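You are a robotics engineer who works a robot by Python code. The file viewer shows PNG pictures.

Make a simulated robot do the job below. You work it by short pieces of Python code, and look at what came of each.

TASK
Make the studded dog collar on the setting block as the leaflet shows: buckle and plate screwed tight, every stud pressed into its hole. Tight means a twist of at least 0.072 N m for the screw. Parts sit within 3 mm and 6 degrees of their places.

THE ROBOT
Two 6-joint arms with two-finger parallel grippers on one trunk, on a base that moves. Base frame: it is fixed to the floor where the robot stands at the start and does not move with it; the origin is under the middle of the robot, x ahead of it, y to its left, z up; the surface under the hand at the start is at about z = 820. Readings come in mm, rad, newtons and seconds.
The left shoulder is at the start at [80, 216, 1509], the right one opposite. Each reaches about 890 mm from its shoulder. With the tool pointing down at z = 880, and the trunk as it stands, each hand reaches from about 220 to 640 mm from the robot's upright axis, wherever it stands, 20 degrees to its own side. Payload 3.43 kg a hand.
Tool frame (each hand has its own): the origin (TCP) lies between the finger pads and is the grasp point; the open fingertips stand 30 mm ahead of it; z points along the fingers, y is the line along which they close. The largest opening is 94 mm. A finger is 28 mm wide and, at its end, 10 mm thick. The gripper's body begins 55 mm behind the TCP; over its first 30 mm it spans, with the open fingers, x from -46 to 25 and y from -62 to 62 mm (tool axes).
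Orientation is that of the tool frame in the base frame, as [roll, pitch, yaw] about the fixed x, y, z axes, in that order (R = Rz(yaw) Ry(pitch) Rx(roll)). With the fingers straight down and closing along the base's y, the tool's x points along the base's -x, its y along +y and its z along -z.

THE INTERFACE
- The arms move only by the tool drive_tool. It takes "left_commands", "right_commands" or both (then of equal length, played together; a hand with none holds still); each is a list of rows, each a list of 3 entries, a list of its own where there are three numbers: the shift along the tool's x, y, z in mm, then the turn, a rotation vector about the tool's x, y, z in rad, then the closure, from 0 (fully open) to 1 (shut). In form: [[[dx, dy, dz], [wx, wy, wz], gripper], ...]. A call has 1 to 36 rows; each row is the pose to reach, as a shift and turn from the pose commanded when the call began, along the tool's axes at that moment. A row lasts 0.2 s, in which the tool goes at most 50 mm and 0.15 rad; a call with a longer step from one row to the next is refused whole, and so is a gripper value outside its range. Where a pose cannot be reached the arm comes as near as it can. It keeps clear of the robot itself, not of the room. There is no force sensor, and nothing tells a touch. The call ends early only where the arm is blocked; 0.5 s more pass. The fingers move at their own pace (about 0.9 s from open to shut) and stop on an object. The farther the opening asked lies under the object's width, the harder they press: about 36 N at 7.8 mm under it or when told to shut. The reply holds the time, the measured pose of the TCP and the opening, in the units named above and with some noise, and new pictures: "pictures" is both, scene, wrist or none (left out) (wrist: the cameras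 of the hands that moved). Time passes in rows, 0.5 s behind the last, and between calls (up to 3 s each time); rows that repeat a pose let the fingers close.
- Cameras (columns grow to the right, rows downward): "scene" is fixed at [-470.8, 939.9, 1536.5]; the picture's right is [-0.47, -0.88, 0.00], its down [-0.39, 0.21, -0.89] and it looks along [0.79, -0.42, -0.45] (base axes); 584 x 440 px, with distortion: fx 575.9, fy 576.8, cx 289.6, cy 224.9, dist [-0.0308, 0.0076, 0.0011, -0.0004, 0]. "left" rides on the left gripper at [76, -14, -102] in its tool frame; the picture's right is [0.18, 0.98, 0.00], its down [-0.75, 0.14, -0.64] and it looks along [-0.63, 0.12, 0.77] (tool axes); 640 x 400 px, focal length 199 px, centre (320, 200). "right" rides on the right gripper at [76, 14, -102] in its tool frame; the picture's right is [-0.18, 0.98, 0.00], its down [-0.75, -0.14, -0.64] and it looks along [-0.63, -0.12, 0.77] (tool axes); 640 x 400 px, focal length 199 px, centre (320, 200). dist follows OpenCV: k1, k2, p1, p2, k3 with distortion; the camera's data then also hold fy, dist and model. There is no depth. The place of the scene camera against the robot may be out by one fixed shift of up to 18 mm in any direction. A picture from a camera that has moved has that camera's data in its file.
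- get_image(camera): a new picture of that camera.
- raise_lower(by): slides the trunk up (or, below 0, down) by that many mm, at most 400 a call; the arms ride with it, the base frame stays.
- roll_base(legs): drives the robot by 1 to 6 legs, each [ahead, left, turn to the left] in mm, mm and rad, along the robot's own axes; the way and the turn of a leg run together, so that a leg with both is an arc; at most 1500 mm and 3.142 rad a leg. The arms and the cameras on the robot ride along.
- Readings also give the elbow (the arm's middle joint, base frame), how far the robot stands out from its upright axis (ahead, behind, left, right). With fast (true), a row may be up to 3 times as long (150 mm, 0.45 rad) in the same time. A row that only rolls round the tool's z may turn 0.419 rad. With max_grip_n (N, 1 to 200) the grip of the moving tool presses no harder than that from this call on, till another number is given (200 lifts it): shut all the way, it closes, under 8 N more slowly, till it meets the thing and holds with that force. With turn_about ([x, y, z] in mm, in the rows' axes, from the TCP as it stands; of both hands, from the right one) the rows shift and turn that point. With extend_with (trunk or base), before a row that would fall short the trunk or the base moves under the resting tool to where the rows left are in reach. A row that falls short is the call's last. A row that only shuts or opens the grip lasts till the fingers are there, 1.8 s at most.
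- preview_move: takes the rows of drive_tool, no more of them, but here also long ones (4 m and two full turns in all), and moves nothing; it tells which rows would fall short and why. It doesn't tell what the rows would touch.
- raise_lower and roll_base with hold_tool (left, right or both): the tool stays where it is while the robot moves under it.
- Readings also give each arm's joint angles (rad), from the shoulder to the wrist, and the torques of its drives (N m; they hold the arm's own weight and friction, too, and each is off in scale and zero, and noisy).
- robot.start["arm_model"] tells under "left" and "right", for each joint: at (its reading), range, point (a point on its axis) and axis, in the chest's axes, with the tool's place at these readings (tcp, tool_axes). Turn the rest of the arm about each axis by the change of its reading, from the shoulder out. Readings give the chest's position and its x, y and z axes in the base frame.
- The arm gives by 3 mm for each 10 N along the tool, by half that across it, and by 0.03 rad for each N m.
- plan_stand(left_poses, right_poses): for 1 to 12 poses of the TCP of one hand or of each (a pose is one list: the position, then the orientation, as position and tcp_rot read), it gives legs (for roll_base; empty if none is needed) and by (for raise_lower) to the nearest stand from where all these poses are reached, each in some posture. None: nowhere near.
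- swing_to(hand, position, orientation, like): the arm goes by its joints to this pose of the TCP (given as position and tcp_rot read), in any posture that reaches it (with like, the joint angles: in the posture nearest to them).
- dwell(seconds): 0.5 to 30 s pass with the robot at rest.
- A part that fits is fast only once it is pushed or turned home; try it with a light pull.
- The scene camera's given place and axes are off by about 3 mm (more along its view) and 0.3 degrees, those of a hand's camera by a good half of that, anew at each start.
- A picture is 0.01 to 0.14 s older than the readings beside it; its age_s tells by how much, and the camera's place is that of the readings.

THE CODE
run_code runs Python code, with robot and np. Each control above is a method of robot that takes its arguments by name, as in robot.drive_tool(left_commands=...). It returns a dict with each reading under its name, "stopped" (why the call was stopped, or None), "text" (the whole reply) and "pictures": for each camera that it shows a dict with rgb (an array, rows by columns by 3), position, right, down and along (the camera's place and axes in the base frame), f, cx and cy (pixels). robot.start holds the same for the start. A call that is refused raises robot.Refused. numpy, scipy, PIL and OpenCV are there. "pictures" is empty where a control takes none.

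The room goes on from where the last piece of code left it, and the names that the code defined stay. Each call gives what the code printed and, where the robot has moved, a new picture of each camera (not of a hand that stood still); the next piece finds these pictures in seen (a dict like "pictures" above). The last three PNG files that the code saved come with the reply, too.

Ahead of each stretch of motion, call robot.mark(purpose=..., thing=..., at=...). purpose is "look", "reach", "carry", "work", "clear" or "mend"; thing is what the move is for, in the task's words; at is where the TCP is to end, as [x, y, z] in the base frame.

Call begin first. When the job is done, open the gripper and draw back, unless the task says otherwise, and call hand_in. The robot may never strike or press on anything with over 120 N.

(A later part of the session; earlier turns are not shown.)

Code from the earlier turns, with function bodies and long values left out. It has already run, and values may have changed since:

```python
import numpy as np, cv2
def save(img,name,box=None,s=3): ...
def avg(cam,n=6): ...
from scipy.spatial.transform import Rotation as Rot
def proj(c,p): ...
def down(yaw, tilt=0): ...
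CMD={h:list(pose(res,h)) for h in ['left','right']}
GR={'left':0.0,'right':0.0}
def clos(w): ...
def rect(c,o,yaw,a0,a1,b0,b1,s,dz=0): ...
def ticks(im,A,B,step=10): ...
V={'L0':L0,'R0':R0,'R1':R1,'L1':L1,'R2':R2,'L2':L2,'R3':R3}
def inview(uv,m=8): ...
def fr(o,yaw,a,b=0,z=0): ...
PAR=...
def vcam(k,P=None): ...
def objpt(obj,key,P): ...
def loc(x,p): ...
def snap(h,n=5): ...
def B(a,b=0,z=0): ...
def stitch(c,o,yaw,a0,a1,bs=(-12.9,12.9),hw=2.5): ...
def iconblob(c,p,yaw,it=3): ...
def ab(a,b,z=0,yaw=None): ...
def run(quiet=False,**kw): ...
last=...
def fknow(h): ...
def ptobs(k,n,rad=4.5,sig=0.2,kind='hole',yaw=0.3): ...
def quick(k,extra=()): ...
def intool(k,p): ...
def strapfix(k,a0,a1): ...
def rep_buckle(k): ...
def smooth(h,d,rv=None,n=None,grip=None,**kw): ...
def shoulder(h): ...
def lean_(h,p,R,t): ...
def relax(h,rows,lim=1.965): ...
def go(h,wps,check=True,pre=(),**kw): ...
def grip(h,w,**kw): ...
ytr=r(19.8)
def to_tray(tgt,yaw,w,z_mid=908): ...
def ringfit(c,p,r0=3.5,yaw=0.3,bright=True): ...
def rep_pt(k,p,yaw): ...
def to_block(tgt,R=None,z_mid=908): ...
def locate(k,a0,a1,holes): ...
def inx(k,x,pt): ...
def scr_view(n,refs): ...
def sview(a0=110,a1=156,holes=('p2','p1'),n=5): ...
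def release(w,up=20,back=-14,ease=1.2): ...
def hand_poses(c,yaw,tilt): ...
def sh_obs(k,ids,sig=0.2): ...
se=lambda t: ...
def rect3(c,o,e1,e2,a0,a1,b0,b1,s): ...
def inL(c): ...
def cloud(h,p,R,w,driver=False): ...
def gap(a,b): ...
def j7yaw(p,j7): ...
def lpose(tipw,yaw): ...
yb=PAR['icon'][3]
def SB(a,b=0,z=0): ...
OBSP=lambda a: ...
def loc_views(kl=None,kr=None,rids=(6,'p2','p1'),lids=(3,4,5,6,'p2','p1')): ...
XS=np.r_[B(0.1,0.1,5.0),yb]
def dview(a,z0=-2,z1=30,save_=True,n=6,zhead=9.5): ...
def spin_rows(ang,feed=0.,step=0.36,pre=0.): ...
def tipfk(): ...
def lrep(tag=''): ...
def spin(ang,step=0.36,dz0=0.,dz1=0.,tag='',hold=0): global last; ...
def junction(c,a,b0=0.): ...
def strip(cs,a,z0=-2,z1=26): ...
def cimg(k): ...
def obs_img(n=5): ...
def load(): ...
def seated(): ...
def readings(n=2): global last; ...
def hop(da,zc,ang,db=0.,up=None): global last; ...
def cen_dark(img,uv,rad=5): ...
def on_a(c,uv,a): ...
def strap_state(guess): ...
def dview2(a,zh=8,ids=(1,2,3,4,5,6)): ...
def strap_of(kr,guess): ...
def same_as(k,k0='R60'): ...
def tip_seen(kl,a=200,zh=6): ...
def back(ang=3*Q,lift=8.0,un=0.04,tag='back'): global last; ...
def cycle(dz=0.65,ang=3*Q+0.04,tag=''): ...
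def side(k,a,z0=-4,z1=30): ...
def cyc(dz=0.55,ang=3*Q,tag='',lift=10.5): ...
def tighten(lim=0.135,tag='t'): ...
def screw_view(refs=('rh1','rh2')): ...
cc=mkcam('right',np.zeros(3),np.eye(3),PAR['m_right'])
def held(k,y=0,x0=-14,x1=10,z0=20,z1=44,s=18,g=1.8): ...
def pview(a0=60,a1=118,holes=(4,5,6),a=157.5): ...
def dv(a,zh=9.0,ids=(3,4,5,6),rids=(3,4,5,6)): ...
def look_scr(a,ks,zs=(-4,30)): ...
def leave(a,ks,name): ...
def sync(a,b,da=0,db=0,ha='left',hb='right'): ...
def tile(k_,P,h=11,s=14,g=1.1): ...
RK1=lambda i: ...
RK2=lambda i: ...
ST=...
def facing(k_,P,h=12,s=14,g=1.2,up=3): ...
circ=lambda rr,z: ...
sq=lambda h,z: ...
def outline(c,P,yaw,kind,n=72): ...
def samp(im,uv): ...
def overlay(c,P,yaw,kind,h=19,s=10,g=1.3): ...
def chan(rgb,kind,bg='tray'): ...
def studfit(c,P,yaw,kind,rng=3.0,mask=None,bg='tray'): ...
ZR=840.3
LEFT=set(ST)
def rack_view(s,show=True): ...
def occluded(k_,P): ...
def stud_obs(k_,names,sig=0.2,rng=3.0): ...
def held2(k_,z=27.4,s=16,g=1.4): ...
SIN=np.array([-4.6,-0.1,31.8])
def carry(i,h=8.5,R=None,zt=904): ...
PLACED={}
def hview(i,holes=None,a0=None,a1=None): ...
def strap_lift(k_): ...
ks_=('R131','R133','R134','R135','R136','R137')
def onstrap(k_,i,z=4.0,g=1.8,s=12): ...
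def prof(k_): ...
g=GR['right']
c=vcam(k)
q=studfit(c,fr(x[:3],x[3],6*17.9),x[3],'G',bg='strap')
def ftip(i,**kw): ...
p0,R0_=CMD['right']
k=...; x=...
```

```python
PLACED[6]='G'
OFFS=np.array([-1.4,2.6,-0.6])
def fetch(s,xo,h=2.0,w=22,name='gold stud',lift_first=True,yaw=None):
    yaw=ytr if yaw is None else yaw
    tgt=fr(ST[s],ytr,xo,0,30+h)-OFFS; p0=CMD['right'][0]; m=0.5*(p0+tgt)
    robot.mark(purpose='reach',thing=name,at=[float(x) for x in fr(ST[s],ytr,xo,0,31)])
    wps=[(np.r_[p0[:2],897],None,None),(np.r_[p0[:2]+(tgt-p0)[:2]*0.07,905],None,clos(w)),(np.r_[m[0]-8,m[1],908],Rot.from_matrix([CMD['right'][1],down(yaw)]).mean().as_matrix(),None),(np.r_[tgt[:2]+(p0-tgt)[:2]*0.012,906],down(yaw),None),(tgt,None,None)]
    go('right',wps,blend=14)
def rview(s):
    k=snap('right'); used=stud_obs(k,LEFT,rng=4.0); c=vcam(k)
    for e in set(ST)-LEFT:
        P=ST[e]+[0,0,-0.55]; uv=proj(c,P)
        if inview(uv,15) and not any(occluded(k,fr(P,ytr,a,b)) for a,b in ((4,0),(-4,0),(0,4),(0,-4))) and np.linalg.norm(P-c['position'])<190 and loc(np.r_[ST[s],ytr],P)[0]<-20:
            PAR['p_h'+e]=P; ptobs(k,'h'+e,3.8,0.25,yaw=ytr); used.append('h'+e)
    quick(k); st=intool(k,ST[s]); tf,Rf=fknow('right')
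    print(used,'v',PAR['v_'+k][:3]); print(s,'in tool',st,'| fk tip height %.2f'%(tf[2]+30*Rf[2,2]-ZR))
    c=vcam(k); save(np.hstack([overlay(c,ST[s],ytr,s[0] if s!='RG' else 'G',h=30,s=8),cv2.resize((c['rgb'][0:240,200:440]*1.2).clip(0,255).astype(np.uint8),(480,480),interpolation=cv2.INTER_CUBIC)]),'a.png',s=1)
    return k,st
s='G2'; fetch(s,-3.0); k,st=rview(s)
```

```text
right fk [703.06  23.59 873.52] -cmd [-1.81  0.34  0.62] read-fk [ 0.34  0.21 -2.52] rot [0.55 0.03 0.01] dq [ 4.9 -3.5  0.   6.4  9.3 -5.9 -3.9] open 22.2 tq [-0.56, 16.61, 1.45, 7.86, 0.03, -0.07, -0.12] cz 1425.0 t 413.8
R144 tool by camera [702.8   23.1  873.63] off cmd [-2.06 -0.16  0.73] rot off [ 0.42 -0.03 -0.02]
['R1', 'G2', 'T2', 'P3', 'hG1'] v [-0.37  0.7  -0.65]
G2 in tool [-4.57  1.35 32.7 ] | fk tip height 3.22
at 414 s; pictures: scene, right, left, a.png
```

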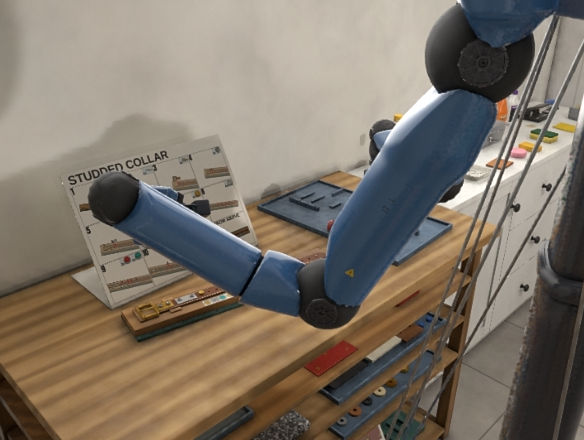

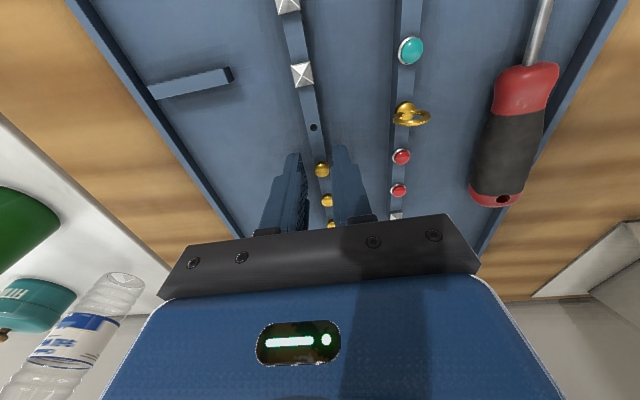

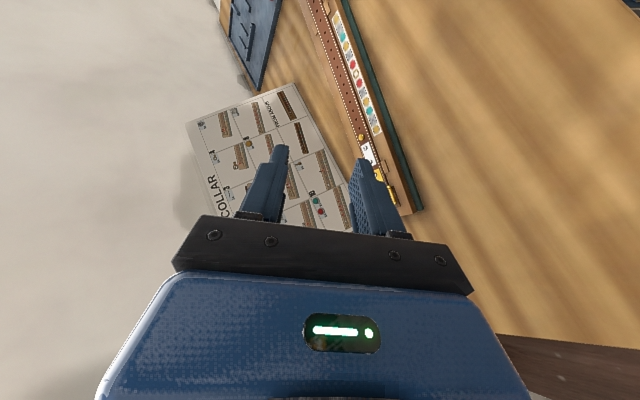

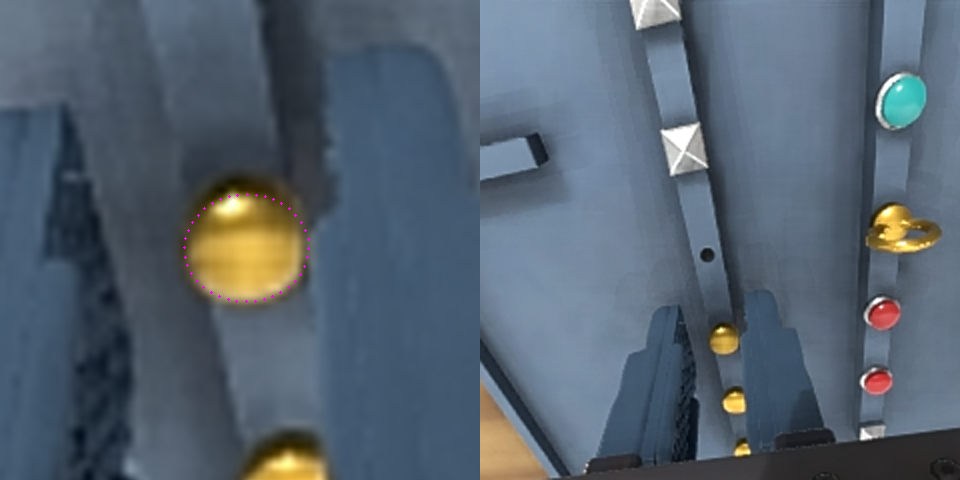

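```python
def take(s,st,zin=31.2,xin=None,name='gold stud',i=0,gn=200):
    global SIN
    p0,R0_=CMD['right']; d=R0_@np.array([0 if xin is None else st[0]-xin,st[1]*0.9,st[2]-zin]); p1=p0+d
    run(right=[(p1,R0_,GR['right']),(p1,R0_,clos(0))],quiet=True,max_grip_n=gn)
    LEFT.discard(s); kg=snap('right'); used=stud_obs(kg,LEFT); c=vcam(kg)
    for e in set(ST)-LEFT-{s}:
        P=ST[e]+[0,0,-0.55]; uv=proj(c,P)
        if inview(uv,15) and not any(occluded(kg,fr(P,ytr,a,b)) for a,b in ((4,0),(-4,0),(0,4),(0,-4))) and np.linalg.norm(P-c['position'])<190 and loc(np.r_[ST[s],ytr],P)[0]<-20:
            PAR['p_h'+e]=P; ptobs(kg,'h'+e,3.8,0.25,yaw=ytr); used.append('h'+e)
    quick(kg); SIN=intool(kg,ST[s]); print(used,'opening',last['right_opening'],'stud in tool',SIN,'fk tip height %.2f'%(fknow('right')[0][2]-30-ZR))
    robot.mark(purpose='carry',thing=name,at=[float(x) for x in SB(i*17.9+SIN[0],0,31)])
    return kg
kg=take(s,st,i=3); SIN[1]=-0.1
save(np.hstack([held2(k_) for k_ in ('R127',kg)]),'a.png',s=1.2); print(prof('R127'),prof(kg))
```

```text
R145 tool by camera [701.44  25.55 871.29] off cmd [-3.01  1.15 -0.1 ] rot off [0.26 0.05 0.09]
['R1', 'T2', 'P3', 'hG1'] opening 10.7 stud in tool [-4.29  0.03 31.57] fk tip height 2.39
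(np.float64(1.15), np.float64(-9.95)) (np.float64(1.25), np.float64(-9.9))
at 415 s; pictures: scene, right, a.png
```

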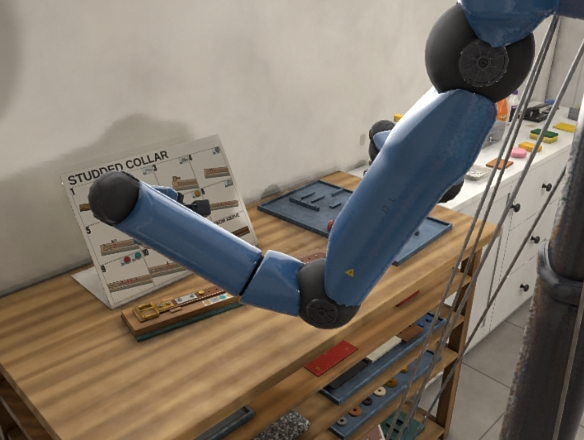

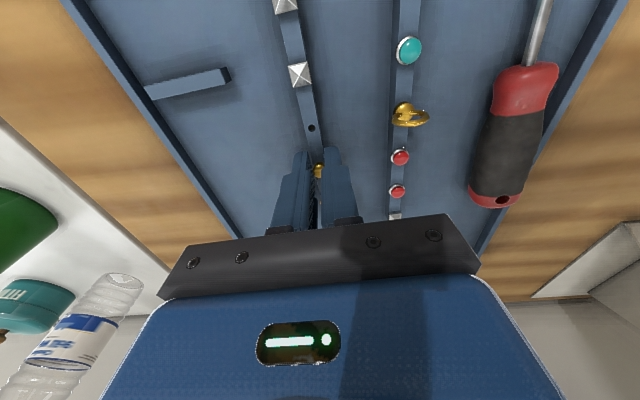

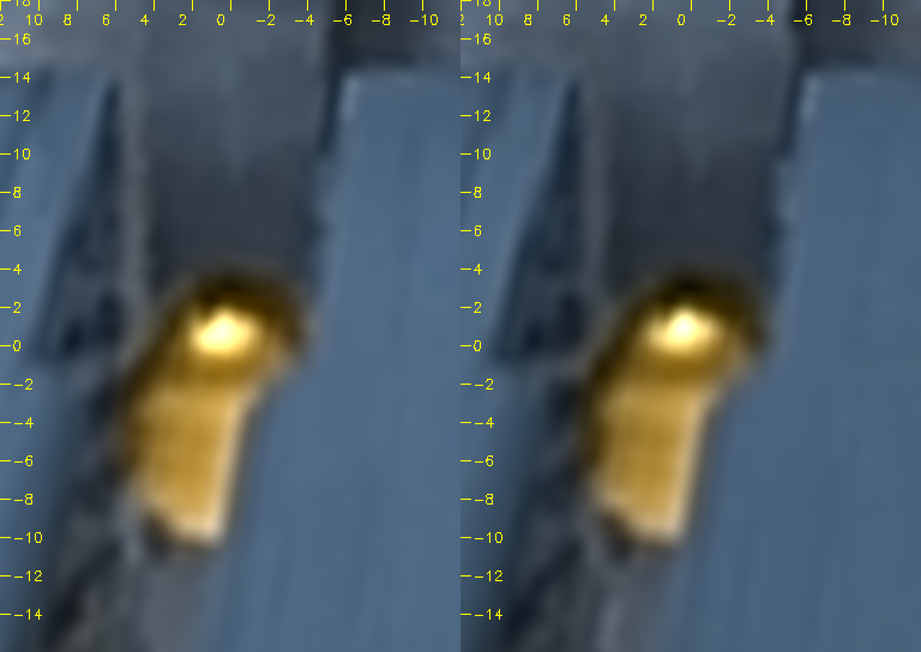

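```python
def carry(i,off,h=8.0,R=None,zt=905):
    R=down(yb) if R is None else R
    tgt=SB(i*17.9,0,h)-R@SIN-np.array(off); p0=CMD['right'][0]; m=p0+(tgt-p0)*0.5; zt=max(zt,tgt[2]+16)
    wps=[(np.r_[p0[:2],zt-10],None,None),(np.r_[p0[:2]+(tgt-p0)[:2]*0.07,zt],None,None),(np.r_[m[0]-8,m[1],zt+3],Rot.from_matrix([CMD['right'][1],R]).mean().as_matrix(),None),(np.r_[tgt[:2]+(p0-tgt)[:2]*0.006,zt+2],R,None),(tgt,R,None)]
    go('right',wps,blend=14); OFFLOG.append([i,np.array(off,float)])
OFFLOG=[]
SIN=np.array([-4.35,-0.1,31.6])
carry(3,(-1.0,3.0,4.8))
k,x,t=hview(3); print('offset was',OFFLOG[-1][1]+ab(*(t-[0,0,8])))
```

```text
right fk [548.72 543.24 891.07] -cmd [0.36 0.86 5.66] read-fk [-0.02 -0.54 -2.77] rot [ 0.11 -0.07 -0.26] dq [ -0.3   1.2   0.   15.9  -0.  -14.9   4.9] open 10.7 tq [-0.9, 20.28, 1.78, 7.44, 0.01, 0.17, -0.04] cz 1425.0 t 418.3
R146 tool by camera [549.36 543.33 889.57] off cmd [1.01 0.94 4.16] rot off [ 0.11 -0.2  -0.17]
R146 strap z 849.75 yaw 95.06 hole resid [[-0.07, 0.01], [0.15, 0.02], [-0.08, -0.06]]
head underside off hole [-1.05  0.47  8.23] yaw -0.05
offset was [-0.43  2.    5.03]
at 418 s; pictures: scene, right, a.png
```

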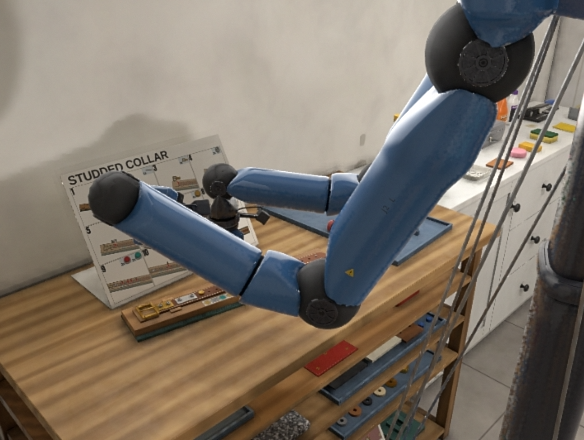

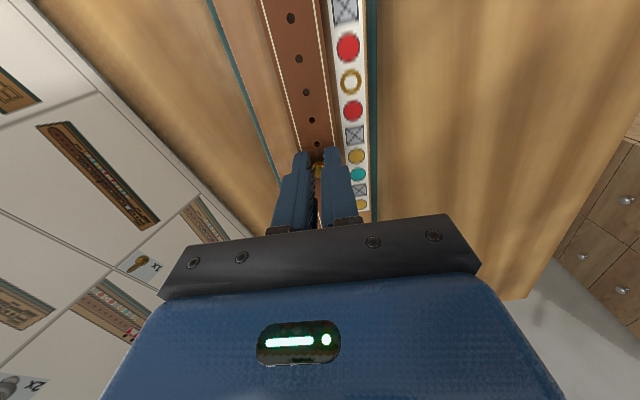

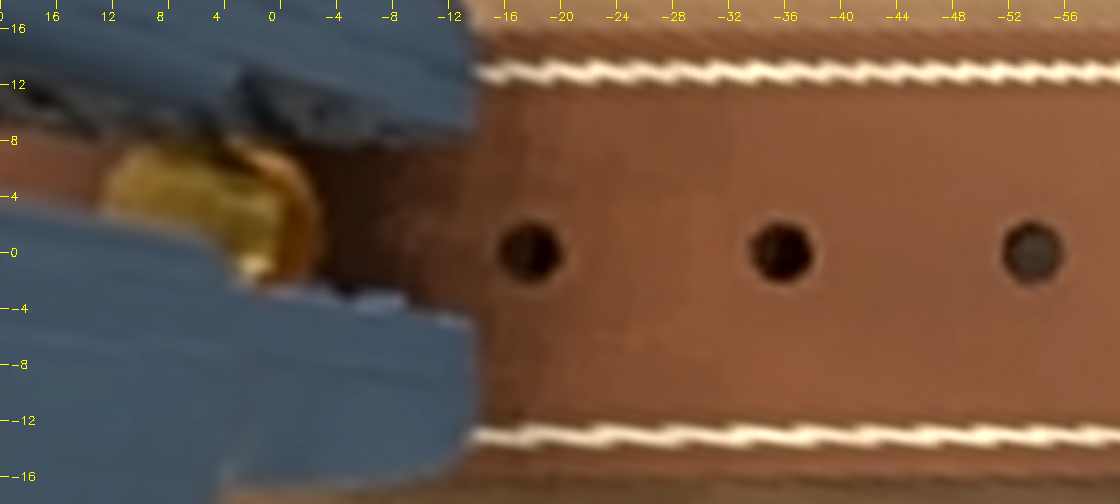

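```python
robot.mark(purpose='work',thing='gold stud',at=[float(x) for x in CMD['right'][0]+[0,0,-9]])
p0,R0_=CMD['right']; g=GR['right']
run(right=[(p0+ab(-t[0],-t[1]*0.8,z),R0_,g) for z in (-1,-3.0,-4.6)],quiet=True)
LOG=[]
def step_log(i):
    k,x,t=hview(i); LOG.append((loc(XS,CMD['right'][0])[2].round(2),t.round(2).tolist(),last['right_joint torques'][:6])); return k,x,t
k,x,t=step_log(3)
if np.hypot(*t[:2])<0.9:
    for d in (1.4,1.4,1.4,1.4):
        smooth('right',ab(0,0,-d),n=1,quiet=True); k,x,t=step_log(3)
for l_ in LOG: print(l_)
```

```text
R147 tool by camera [546.66 544.6  885.61] off cmd [-1.22  1.21  4.79] rot off [ 0.14 -0.1  -0.07]
R147 strap z 850.44 yaw 95.20 hole resid [[-0.08, 0.05], [0.07, 0.02], [0.01, -0.03]]
head underside off hole [ 0.91 -0.34  3.58] yaw -0.09
(np.float64(30.2), [0.91, -0.34, 3.58], [-0.29, 20.64, 1.89, 7.2, -0.1, 0.29])
at 419 s; pictures: scene, right, a.png
```

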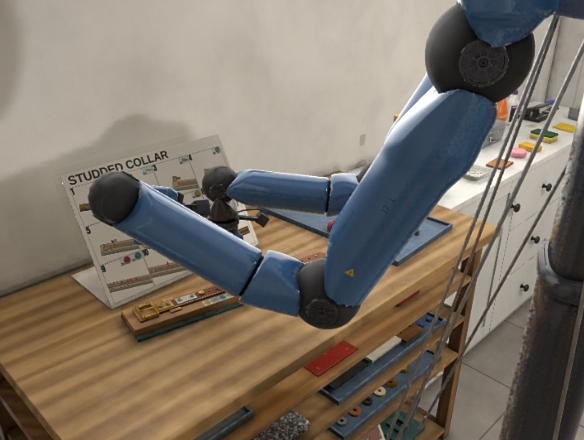

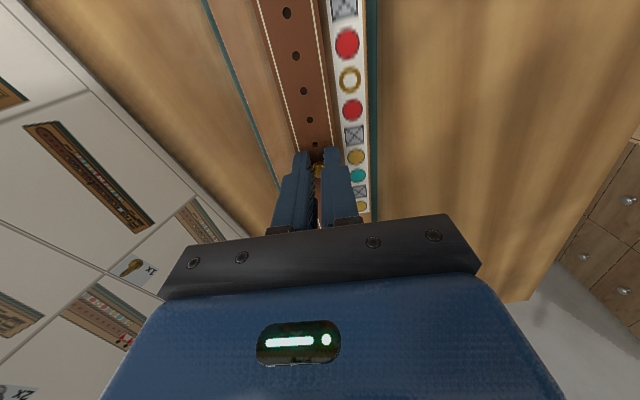

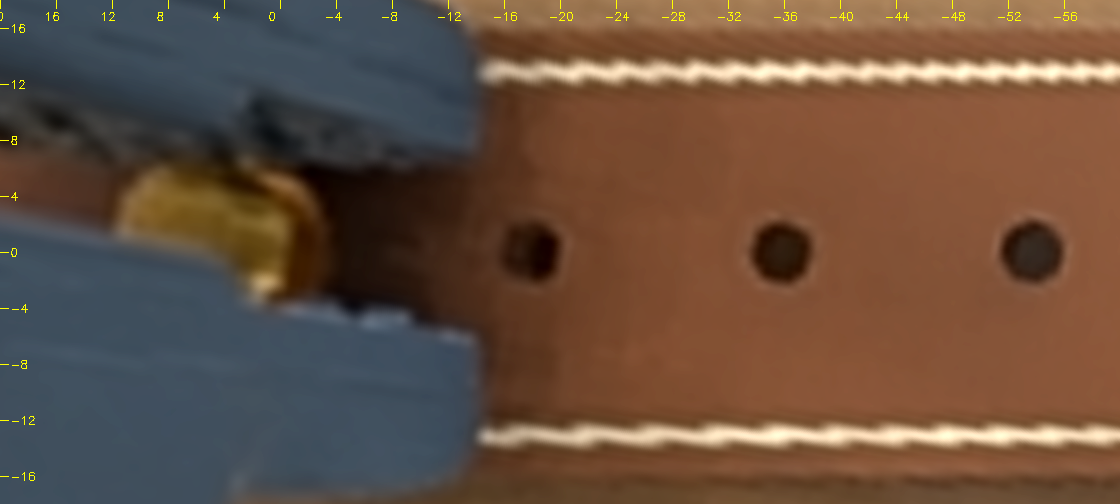

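```python
smooth('right',ab(-0.7,0.2,-1.0),n=1,quiet=True); k,x,t=step_log(3)
if np.hypot(*t[:2])<0.9:
    for d in (1.3,1.3,1.3,1.5):
        smooth('right',ab(0,0,-d),n=1,quiet=True); k,x,t=step_log(3)
for l_ in LOG: print(l_)
```

```text
R148 tool by camera [547.84 545.78 883.14] off cmd [-0.3   3.06  3.32] rot off [ 0.09 -0.15 -0.22]
R148 strap z 849.74 yaw 95.04 hole resid [[-0.07, 0.05], [0.04, 0.02], [0.03, -0.01]]
head underside off hole [ 0.8  -0.23  1.81] yaw -0.08
R149 tool by camera [547.81 544.07 881.25] off cmd [-0.34  1.36  2.73] rot off [ 0.02 -0.12 -0.16]
R149 strap z 849.31 yaw 95.12 hole resid [[-0.14, 0.09], [0.08, 0.08], [0.05, -0.01]]
head underside off hole [ 0.85 -0.05  0.34] yaw -0.1
R150 tool by camera [547.44 544.7  880.82] off cmd [-0.7   1.98  3.61] rot off [ 0.15 -0.12 -0.25]
R150 strap z 849.08 yaw 95.02 hole resid [[-0.02, 0.09], [0.03, 0.01], [-0.01, -0.01]]
head underside off hole [ 0.48 -0.26  0.16] yaw -0.09
R151 tool by camera [547.62 544.58 881.01] off cmd [-0.52  1.87  5.1 ] rot off [ 0.15 -0.1  -0.27]
R151 strap z 849.12 yaw 95.03 hole resid [[-0.03, 0.11], [0.05, 0.02], [-0.02, 0.04]]
head underside off hole [ 0.39 -0.06  0.3 ] yaw -0.12
R152 tool by camera [547.59 544.59 881.  ] off cmd [-0.55  1.87  6.58] rot off [ 0.21 -0.14 -0.26]
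R152 strap z 849.13 yaw 95.03 hole resid [[-0.03, 0.08], [0.04, 0.03], [-0.02, 0.03]]
head underside off hole [ 0.37 -0.05  0.28] yaw -0.11
(np.float64(30.2), [0.91, -0.34, 3.58], [-0.29, 20.64, 1.89, 7.2, -0.1, 0.29])
(np.float64(29.2), [0.8, -0.23, 1.81], [-0.8, 21.4, 1.68, 7.56, 0.0, 0.29])
(np.float64(27.9), [0.85, -0.05, 0.34], [-0.34, 21.38, 2.01, 7.62, -0.07, 0.3])
(np.float64(26.6), [0.48, -0.26, 0.16], [-0.6, 19.84, 1.55, 6.56, 0.11, 0.22])
(np.float64(25.3), [0.39, -0.06, 0.3], [-0.93, 18.39, 1.82, 5.67, 0.12, 0.26])
(np.float64(23.8), [0.37, -0.05, 0.28], [-1.05, 16.66, 1.43, 5.37, 0.09, 0.68])
at 422 s; pictures: scene, right, a.png
```

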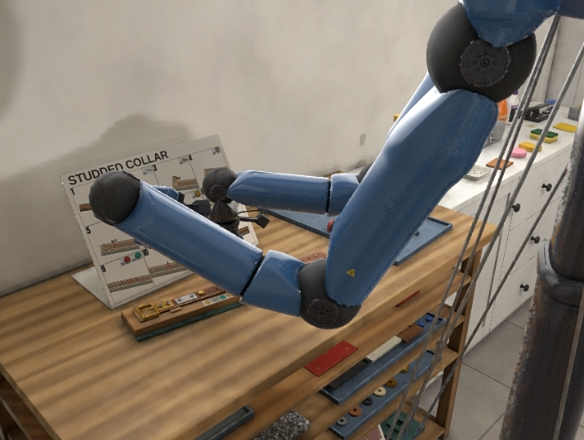

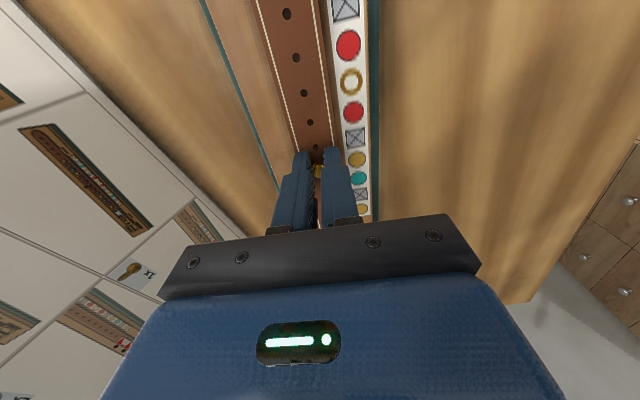

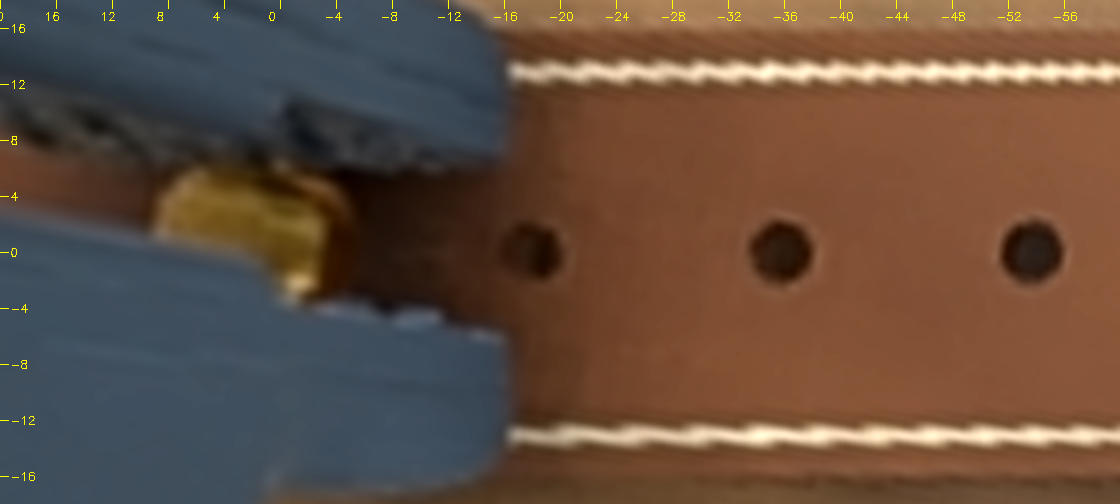

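```python
smooth('right',ab(0,0,7.8),n=3)
k,x,t=step_log(3); strap_lift('R152'); strap_lift(k)
```

```text
right fk [547.37 544.73 886.28] -cmd [-0.77  2.02  4.06] read-fk [ 0.43 -0.33 -2.28] rot [ 0.11 -0.07 -0.2 ] dq [-3.6  2.3  0.   9.2 -0.  -9.3  7.1] open 10.7 tq [-0.24, 22.1, 1.24, 7.93, -0.17, 0.0, -0.06] cz 1422.8 t 422.6
R153 tool by camera [546.32 545.59 884.65] off cmd [-1.83  2.87  2.43] rot off [ 0.03 -0.06 -0.16]
R153 strap z 853.58 yaw 95.16 hole resid [[0.03, 0.08], [0.04, 0.08], [-0.07, 0.08]]
head underside off hole [ 0.43  0.04 -0.53] yaw -0.15
R152 [-1, 0, 1, 2, 3] block top under strap top -4.50 icon a off 0.44 b -29.32
R153 [-1, 0, 1, 2] block top under strap top -8.16 icon a off 0.29 b -28.58
at 423 s; pictures: scene, right, a.png
```

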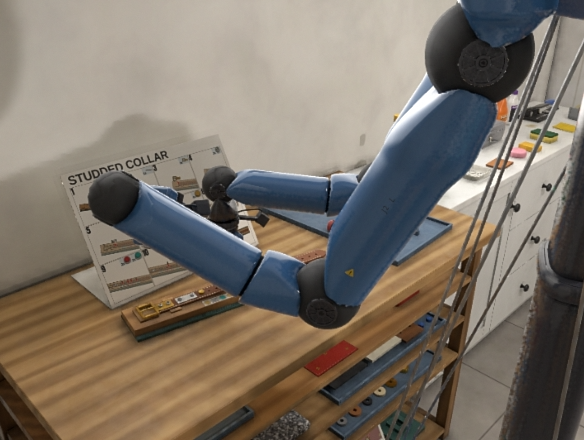

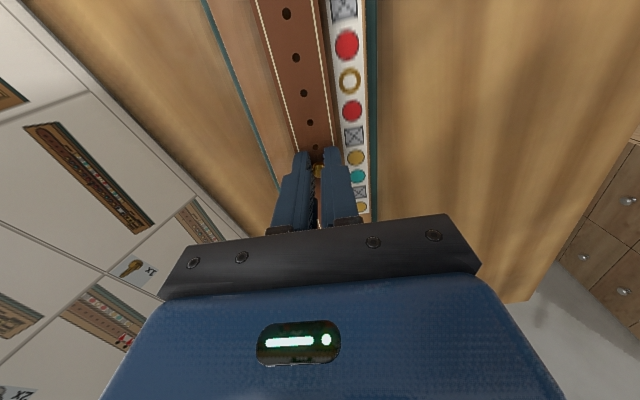

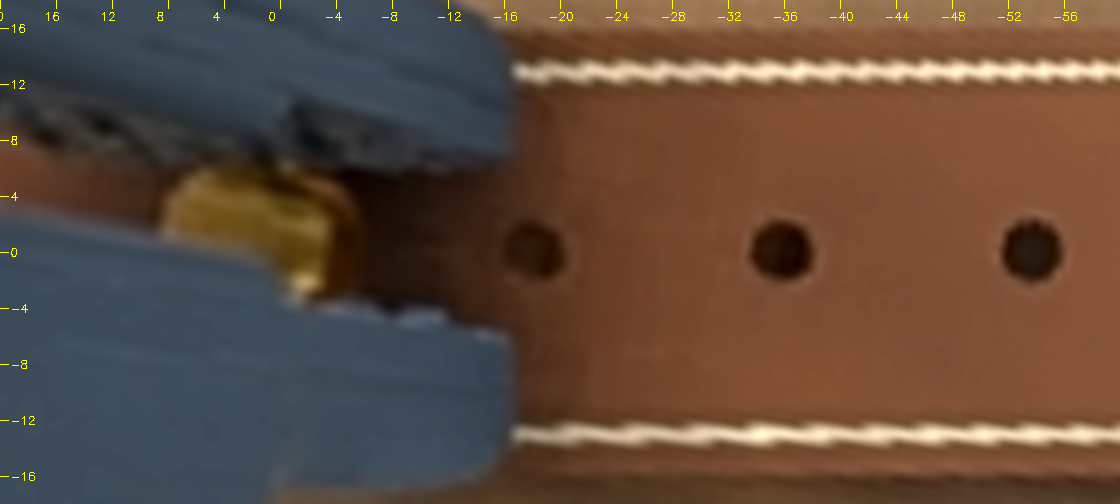

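```python
p0,R0_=CMD['right']; g=GR['right']
run(right=[(p0+ab(0,0.55,z),R0_,g) for z in (-0.3,-2.0,-4.2,-5.5)],quiet=True)
k,x,t=step_log(3); strap_lift(k); print(LOG[-1])
sc_=avg('scene',6); save((sc_['rgb'][250:345,115:300]*1.3).clip(0,255),'b.png',s=6)
```

```text
R154 tool by camera [547.69 544.2  883.15] off cmd [-1.    1.44  6.43] rot off [ 0.11 -0.06 -0.3 ]
R154 strap z 851.74 yaw 95.09 hole resid [[-0.01, 0.02], [0.0, 0.01], [0.0, 0.02]]
head underside off hole [ 0.37  0.   -0.19] yaw -0.21
R154 [-1, 0, 1, 2, 3] block top under strap top -7.55 icon a off 0.77 b -29.47
(np.float64(26.1), [0.37, 0.0, -0.19], [-0.81, 17.85, 1.63, 5.26, -0.05, 1.04])
at 424 s; pictures: scene, a.png, b.png
```

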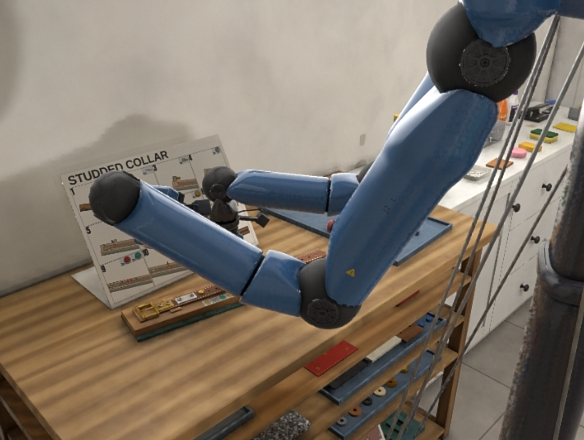

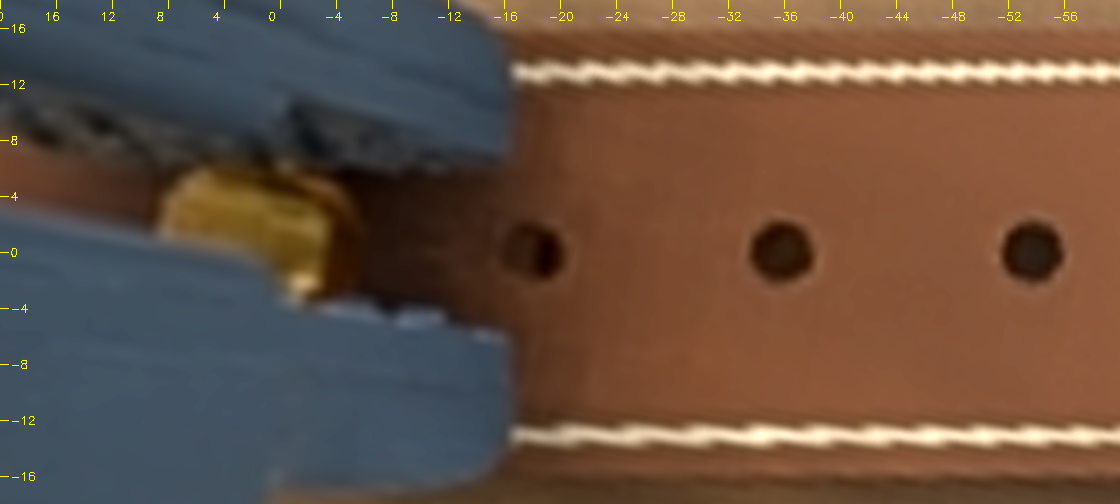

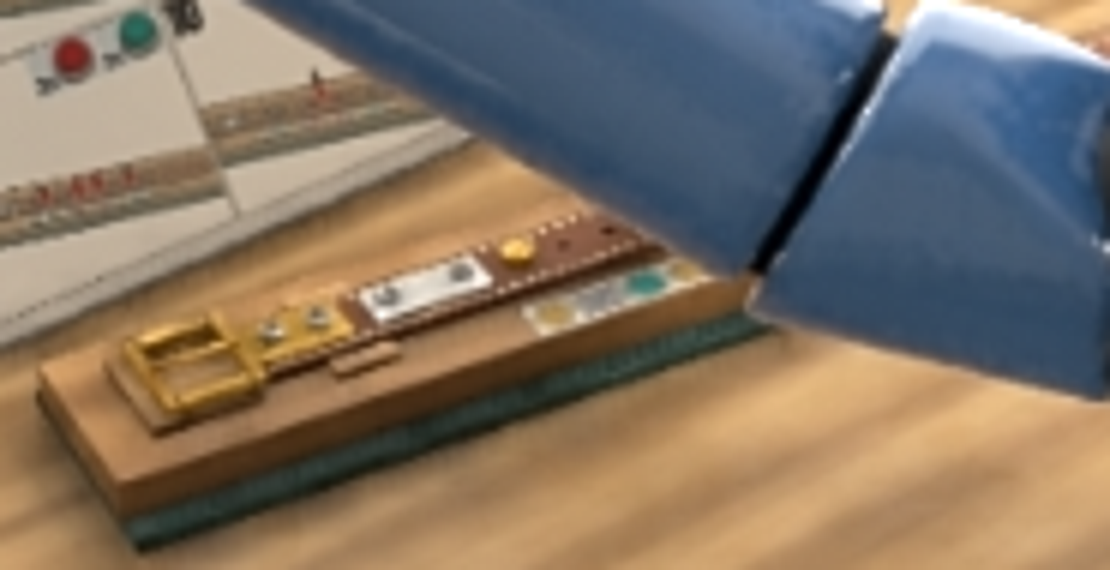

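```python
kl=snap('left',10); c=vcam(kl)
save((c['rgb'][0:170,270:410]*1.1).clip(0,255),'a.png',s=6)
for k_ in ('R152','R153','R154'):
    print(k_,[(a0,np.round(strapfix(k_,a0,a0+22)[2],2)) for a0 in (-24,-6,12)],[np.round(loc(V[k_]['strap'],strapfix(k_,a0,a0+22)[:3])[1],2) for a0 in (-24,12)])
save(ticks(*rect(c,B(0,0,5),yb,-240,0,-45,45,5)[:3],10),'b.png',s=1)
save((sc_['rgb'][235:300,260:360]*1.3).clip(0,255),'c.png',s=8)
```

```text
L24 tool by camera [ 406.13  676.26 1085.63] off cmd [ 1.13 -3.74  0.63] rot off [0.08 0.04 0.14]
R152 [(-24, np.float64(849.13)), (-6, np.float64(849.13)), (12, np.float64(849.12))] [np.float64(0.0), np.float64(-0.0)]
R153 [(-24, np.float64(853.84)), (-6, np.float64(853.57)), (12, np.float64(853.52))] [np.float64(0.01), np.float64(-0.07)]
R154 [(-24, np.float64(852.06)), (-6, np.float64(851.86)), (12, np.float64(851.65))] [np.float64(-0.03), np.float64(0.01)]
at 424 s; pictures: a.png, b.png, c.png
```

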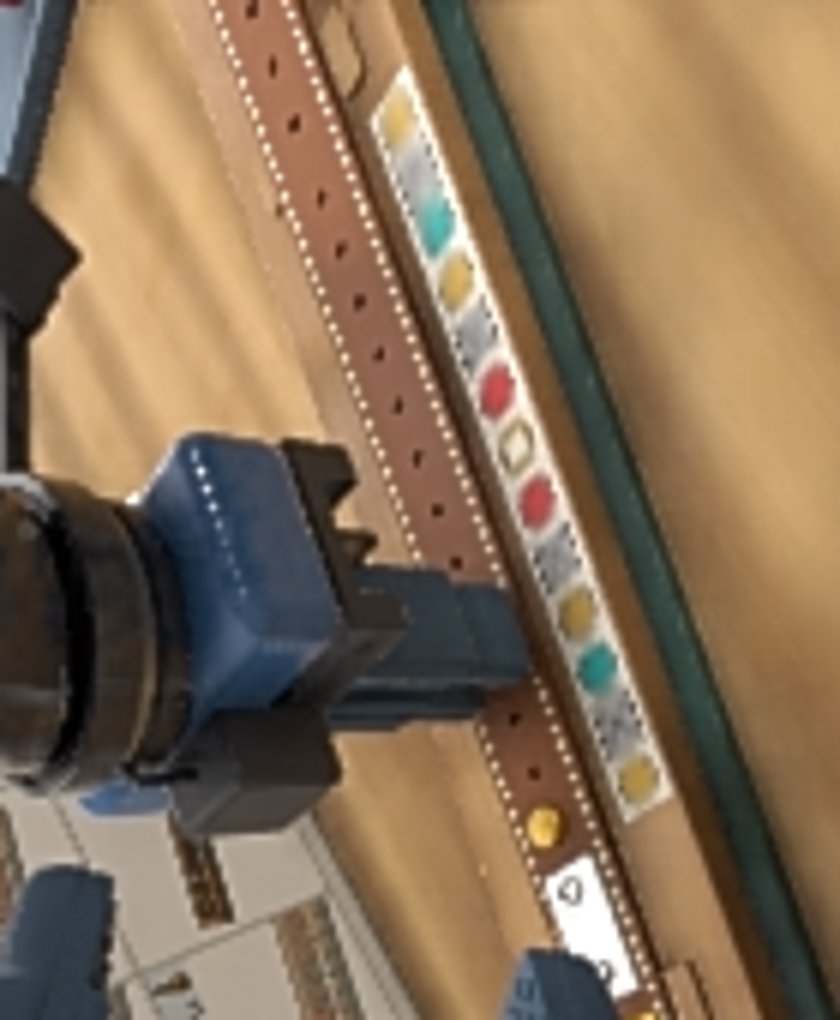

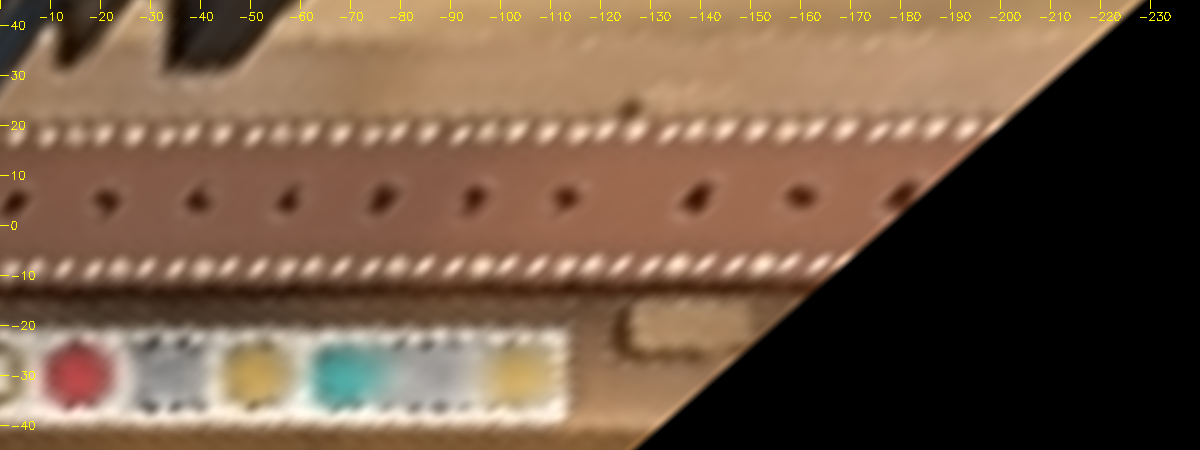

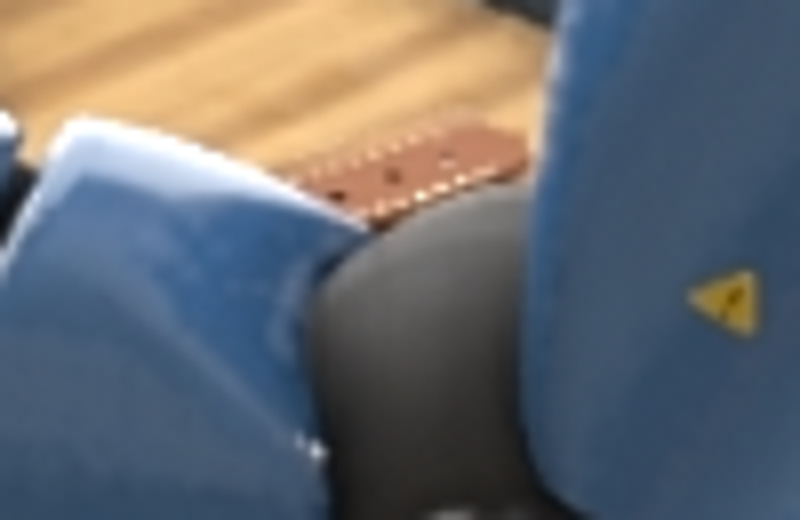

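```python
def strap_vs_block(k_,ids=None):
    c=vcam(k_); x=V[k_]['strap']
    ids=ids or [i for i in range(-6,7) if inview(proj(c,objpt('icon',i,PAR)),20) and not occluded(k_,objpt('icon',i,PAR))]
    ps=np.array([iconblob(c,objpt('icon',i,PAR),PAR['icon'][3])[1] for i in ids]); l=np.array([loc(x,p) for p in ps])
    e=loc(x,c['position']); sc1=np.polyfit(ids,l[:,0],1)[0]/PAR['pitch'][0]; l2=e+(l-e)/sc1
    pf=np.polyfit(l2[:,0],l2[:,1],1); print(k_,ids,'icon b',l2[:,1].round(2),'strap b at -135, 0, 175:',[round(float(-28.85-np.polyval(pf,a)),2) for a in (-135,0,175)])
for k_ in ('R146','R149','R151','R152','R153','R154'): strap_vs_block(k_,[-1,0,1,2])
def strip_edges(k_):
    c=vcam(k_); x=V[k_]['strap']; out=[]
    st=stitch(c,x[:3],x[3],-22,34,bs=(-13,13),hw=2.8); return st
for k_ in ('R152','R153','R154'): print(strip_edges(k_).round(4).tolist())
```

```text
R146 [-1, 0, 1, 2] icon b [-29.38 -30.23 -29.39 -29.41] strap b at -135, 0, 175: [1.37, 0.79, 0.05]
R149 [-1, 0, 1, 2] icon b [-29.41 -29.59 -29.49 -29.48] strap b at -135, 0, 175: [0.55, 0.64, 0.75]
R151 [-1, 0, 1, 2] icon b [-29.31 -29.38 -29.39 -29.37] strap b at -135, 0, 175: [0.36, 0.5, 0.68]
R152 [-1, 0, 1, 2] icon b [-29.33 -29.38 -29.38 -29.37] strap b at -135, 0, 175: [0.39, 0.51, 0.65]
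R153 [-1, 0, 1, 2] icon b [-28.78 -28.02 -28.72 -28.79] strap b at -135, 0, 175: [-0.89, -0.31, 0.43]
R154 [-1, 0, 1, 2] icon b [-29.58 -29.39 -29.51 -29.57] strap b at -135, 0, 175: [0.59, 0.65, 0.73]
[[0.0002, -13.085], [0.0002, 12.883]]
[[0.0003, -13.0083], [-0.0025, 12.9738]]
[[0.0013, -13.1014], [-0.0009, 12.8997]]
at 424 s; pictures: none, as the robot has not moved
```

```python
robot.mark(purpose='mend',thing='strap',at=[float(x) for x in CMD['right'][0]+ab(0.3,-0.8,0)])
p0,R0_=CMD['right']; g=GR['right']
run(right=[(p0+ab(0.2,-0.4,1.2),R0_,g),(p0+ab(0.4,-0.9,1.0),R0_,g)],quiet=True)
k,x,t=step_log(3); strap_lift(k); strap_vs_block(k,[-1,0,1,2]); print(LOG[-1])
```

```text
R155 tool by camera [547.73 544.33 883.23] off cmd [-0.03  1.24  5.51] rot off [ 0.01 -0.11 -0.34]
R155 strap z 851.83 yaw 95.08 hole resid [[0.01, -0.0], [0.02, 0.02], [-0.03, 0.03]]
head underside off hole [ 0.38  0.   -0.21] yaw -0.24
R155 [-1, 0, 1, 2, 3] block top under strap top -7.57 icon a off 0.69 b -29.45
R155 [-1, 0, 1, 2] icon b [-29.59 -29.37 -29.5  -29.55] strap b at -135, 0, 175: [0.64, 0.65, 0.66]
(np.float64(27.1), [0.38, 0.0, -0.21], [-2.43, 18.08, 1.64, 6.63, 0.52, 1.06])
at 424 s; pictures: scene, a.png
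```

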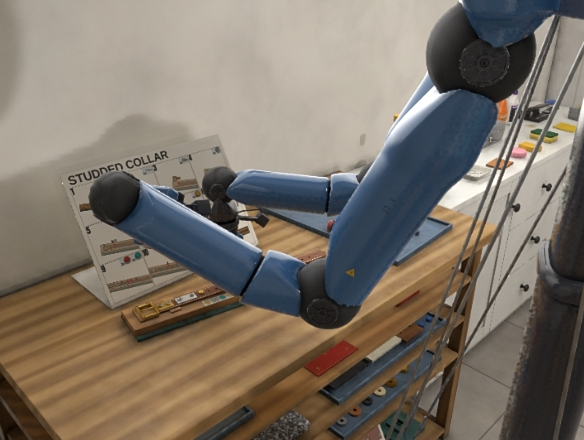

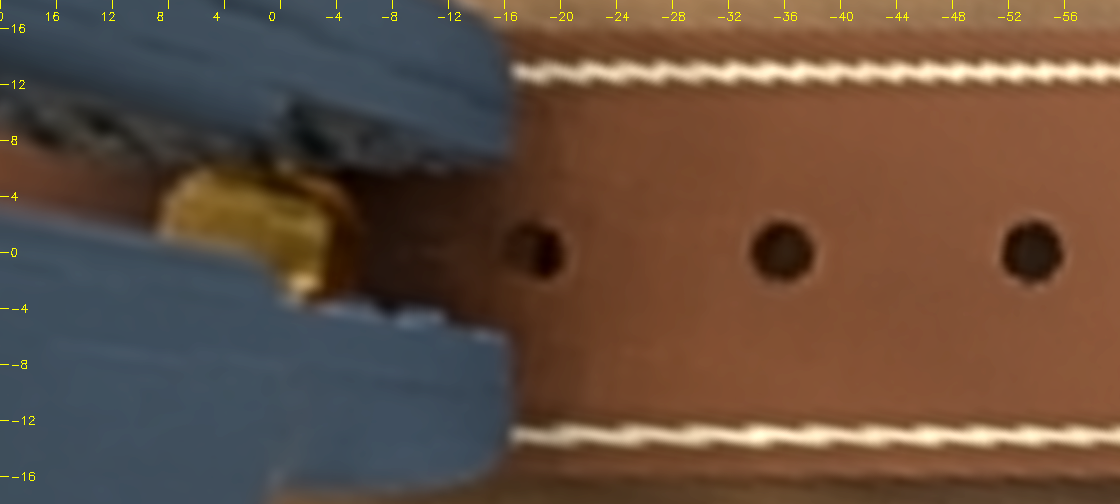

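```python
p0,R0_=CMD['right']; g=GR['right']; c153=V['R153']['cmd'][0]
run(right=[(p0+(c153-p0)*0.6,R0_,g),(c153+ab(0,-0.1,-0.6),R0_,g)],quiet=True)
k,x,t=step_log(3); strap_lift(k); strap_vs_block(k,[-1,1,2]); print(LOG[-1])
```

```text
R156 tool by camera [546.78 543.37 884.61] off cmd [-1.27  0.66  2.99] rot off [ 0.13 -0.22 -0.15]
R156 strap z 853.34 yaw 95.20 hole resid [[-0.01, 0.05], [0.03, 0.03], [-0.02, 0.04]]
head underside off hole [ 0.41  0.04 -0.33] yaw -0.17
R156 [-1, 0, 1, 2] block top under strap top -9.32 icon a off 1.06 b -28.42
R156 [-1, 1, 2] icon b [-28.37 -28.36 -28.39] strap b at -135, 0, 175: [-0.51, -0.48, -0.44]
(np.float64(31.0), [0.41, 0.04, -0.33], [-0.22, 21.03, 1.77, 7.68, 0.19, -0.09])
at 425 s; pictures: scene, a.png
```

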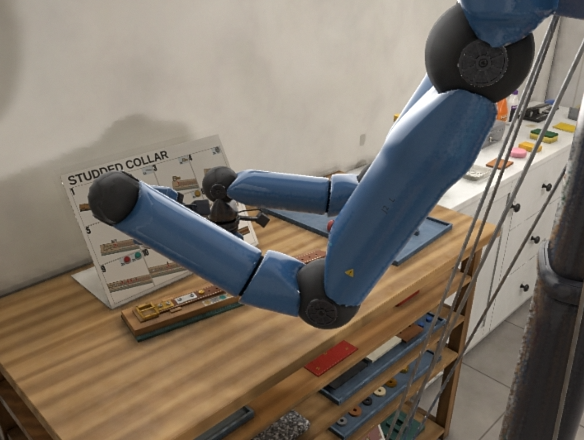

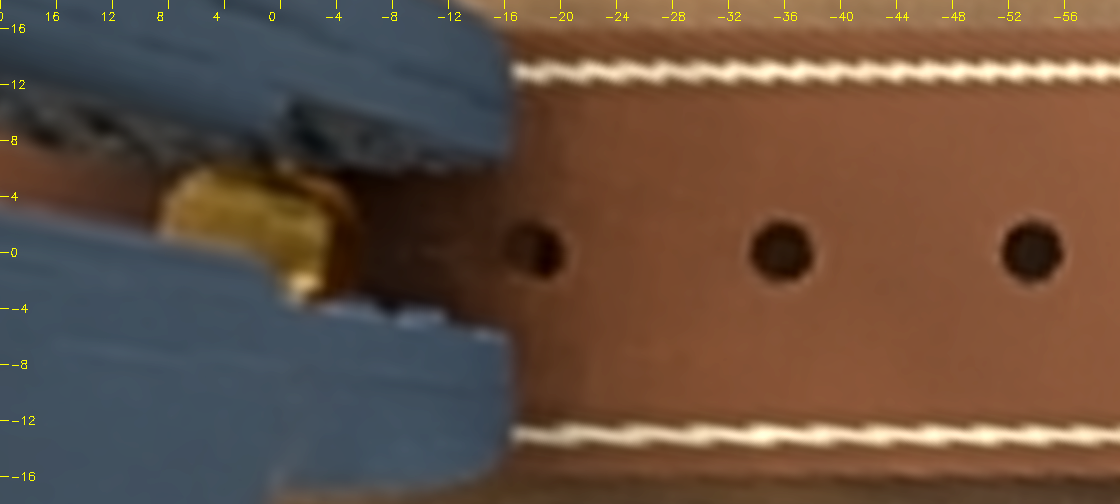

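```python
p0,R0_=CMD['right']; g=GR['right']
run(right=[(p0+ab(0,0.2,-1.0),R0_,g),(p0+ab(0,0.2,-2.6),R0_,g)],quiet=True)
k,x,t=step_log(3); strap_lift(k); strap_vs_block(k,[-1,1,2]); print(LOG[-1])
```

```text
R157 tool by camera [546.53 544.19 882.7 ] off cmd [-1.71  1.46  3.68] rot off [ 0.36 -0.08 -0.07]
R157 strap z 851.02 yaw 95.16 hole resid [[0.01, 0.22], [0.03, 0.16], [-0.03, 0.11]]
head underside off hole [0.43 0.02 0.11] yaw -0.05
R157 [-1, 0, 1, 2] block top under strap top -5.48 icon a off 0.59 b -28.53
R157 [-1, 1, 2] icon b [-28.54 -28.64 -28.65] strap b at -135, 0, 175: [-0.56, -0.27, 0.12]
(np.float64(28.4), [0.43, 0.02, 0.11], [-0.35, 19.11, 1.75, 7.26, -0.24, -0.44])
at 426 s; pictures: scene, a.png
```

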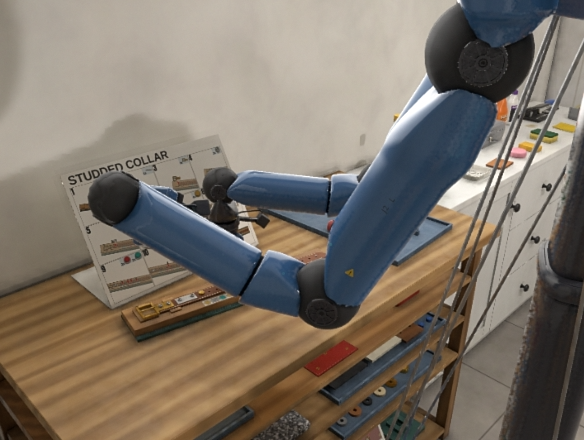

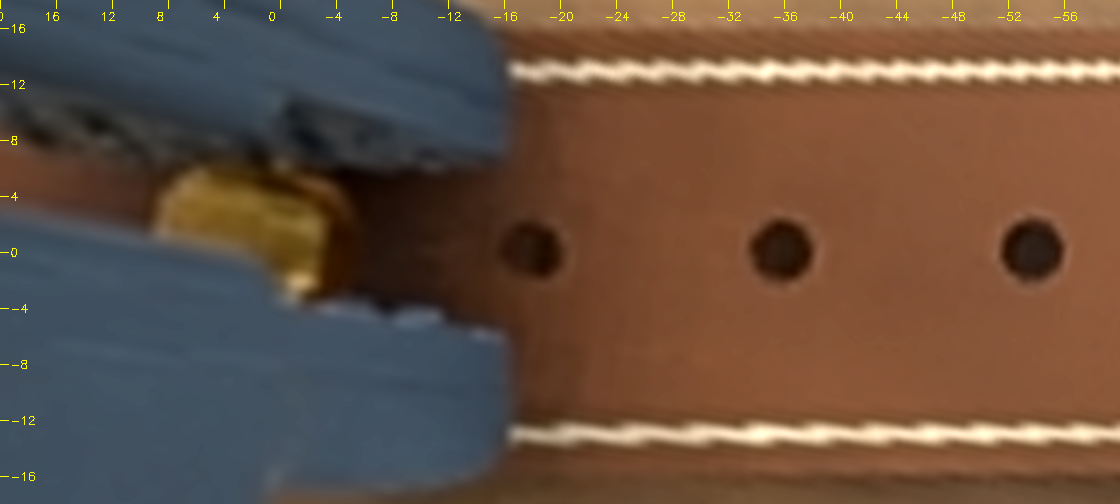

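```python
robot.mark(purpose='work',thing='gold stud',at=[float(x) for x in CMD['right'][0]+[0,0,-4]])
smooth('right',ab(0,0.2,-4.0),n=2,quiet=True)
k,x,t=step_log(3); strap_lift(k); strap_vs_block(k,[-1,1,2]); print(LOG[-1])
print([(a0,np.round(strapfix(k,a0,a0+22)[2],2)) for a0 in (-24,-6,12)])
kl=snap('left',10); c=vcam(kl); save(np.vstack([ticks(*rect(vcam(k_),B(0,0,5),yb,-200,40,-45,45,5)[:3],10) for k_ in ('L24',kl)]),'b.png',s=1)
sc_=avg('scene',6); save((sc_['rgb'][235:345,115:360]*1.3).clip(0,255),'c.png',s=5)
```

```text
R158 tool by camera [547.01 544.3  881.06] off cmd [-1.43  1.56  6.05] rot off [ 0.55 -0.17 -0.24]
R158 strap z 849.24 yaw 95.05 hole resid [[0.01, 0.16], [0.07, 0.06], [-0.08, 0.08]]
head underside off hole [ 0.4  -0.01  0.26] yaw -0.11
R158 [-1, 0, 1, 2] block top under strap top -4.94 icon a off 0.61 b -28.74
R158 [-1, 1, 2] icon b [-28.76 -28.75 -28.74] strap b at -135, 0, 175: [-0.04, -0.09, -0.17]
(np.float64(24.4), [0.4, -0.01, 0.26], [-0.6, 15.21, 2.13, 4.12, -0.1, -0.16])
[(-24, np.float64(849.24)), (-6, np.float64(849.24)), (12, np.float64(849.27))]
L25 tool by camera [ 405.26  677.08 1086.67] off cmd [ 0.26 -2.92  1.67] rot off [0.03 0.01 0.13]
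at 427 s; pictures: scene, a.png, b.png, c.png
```

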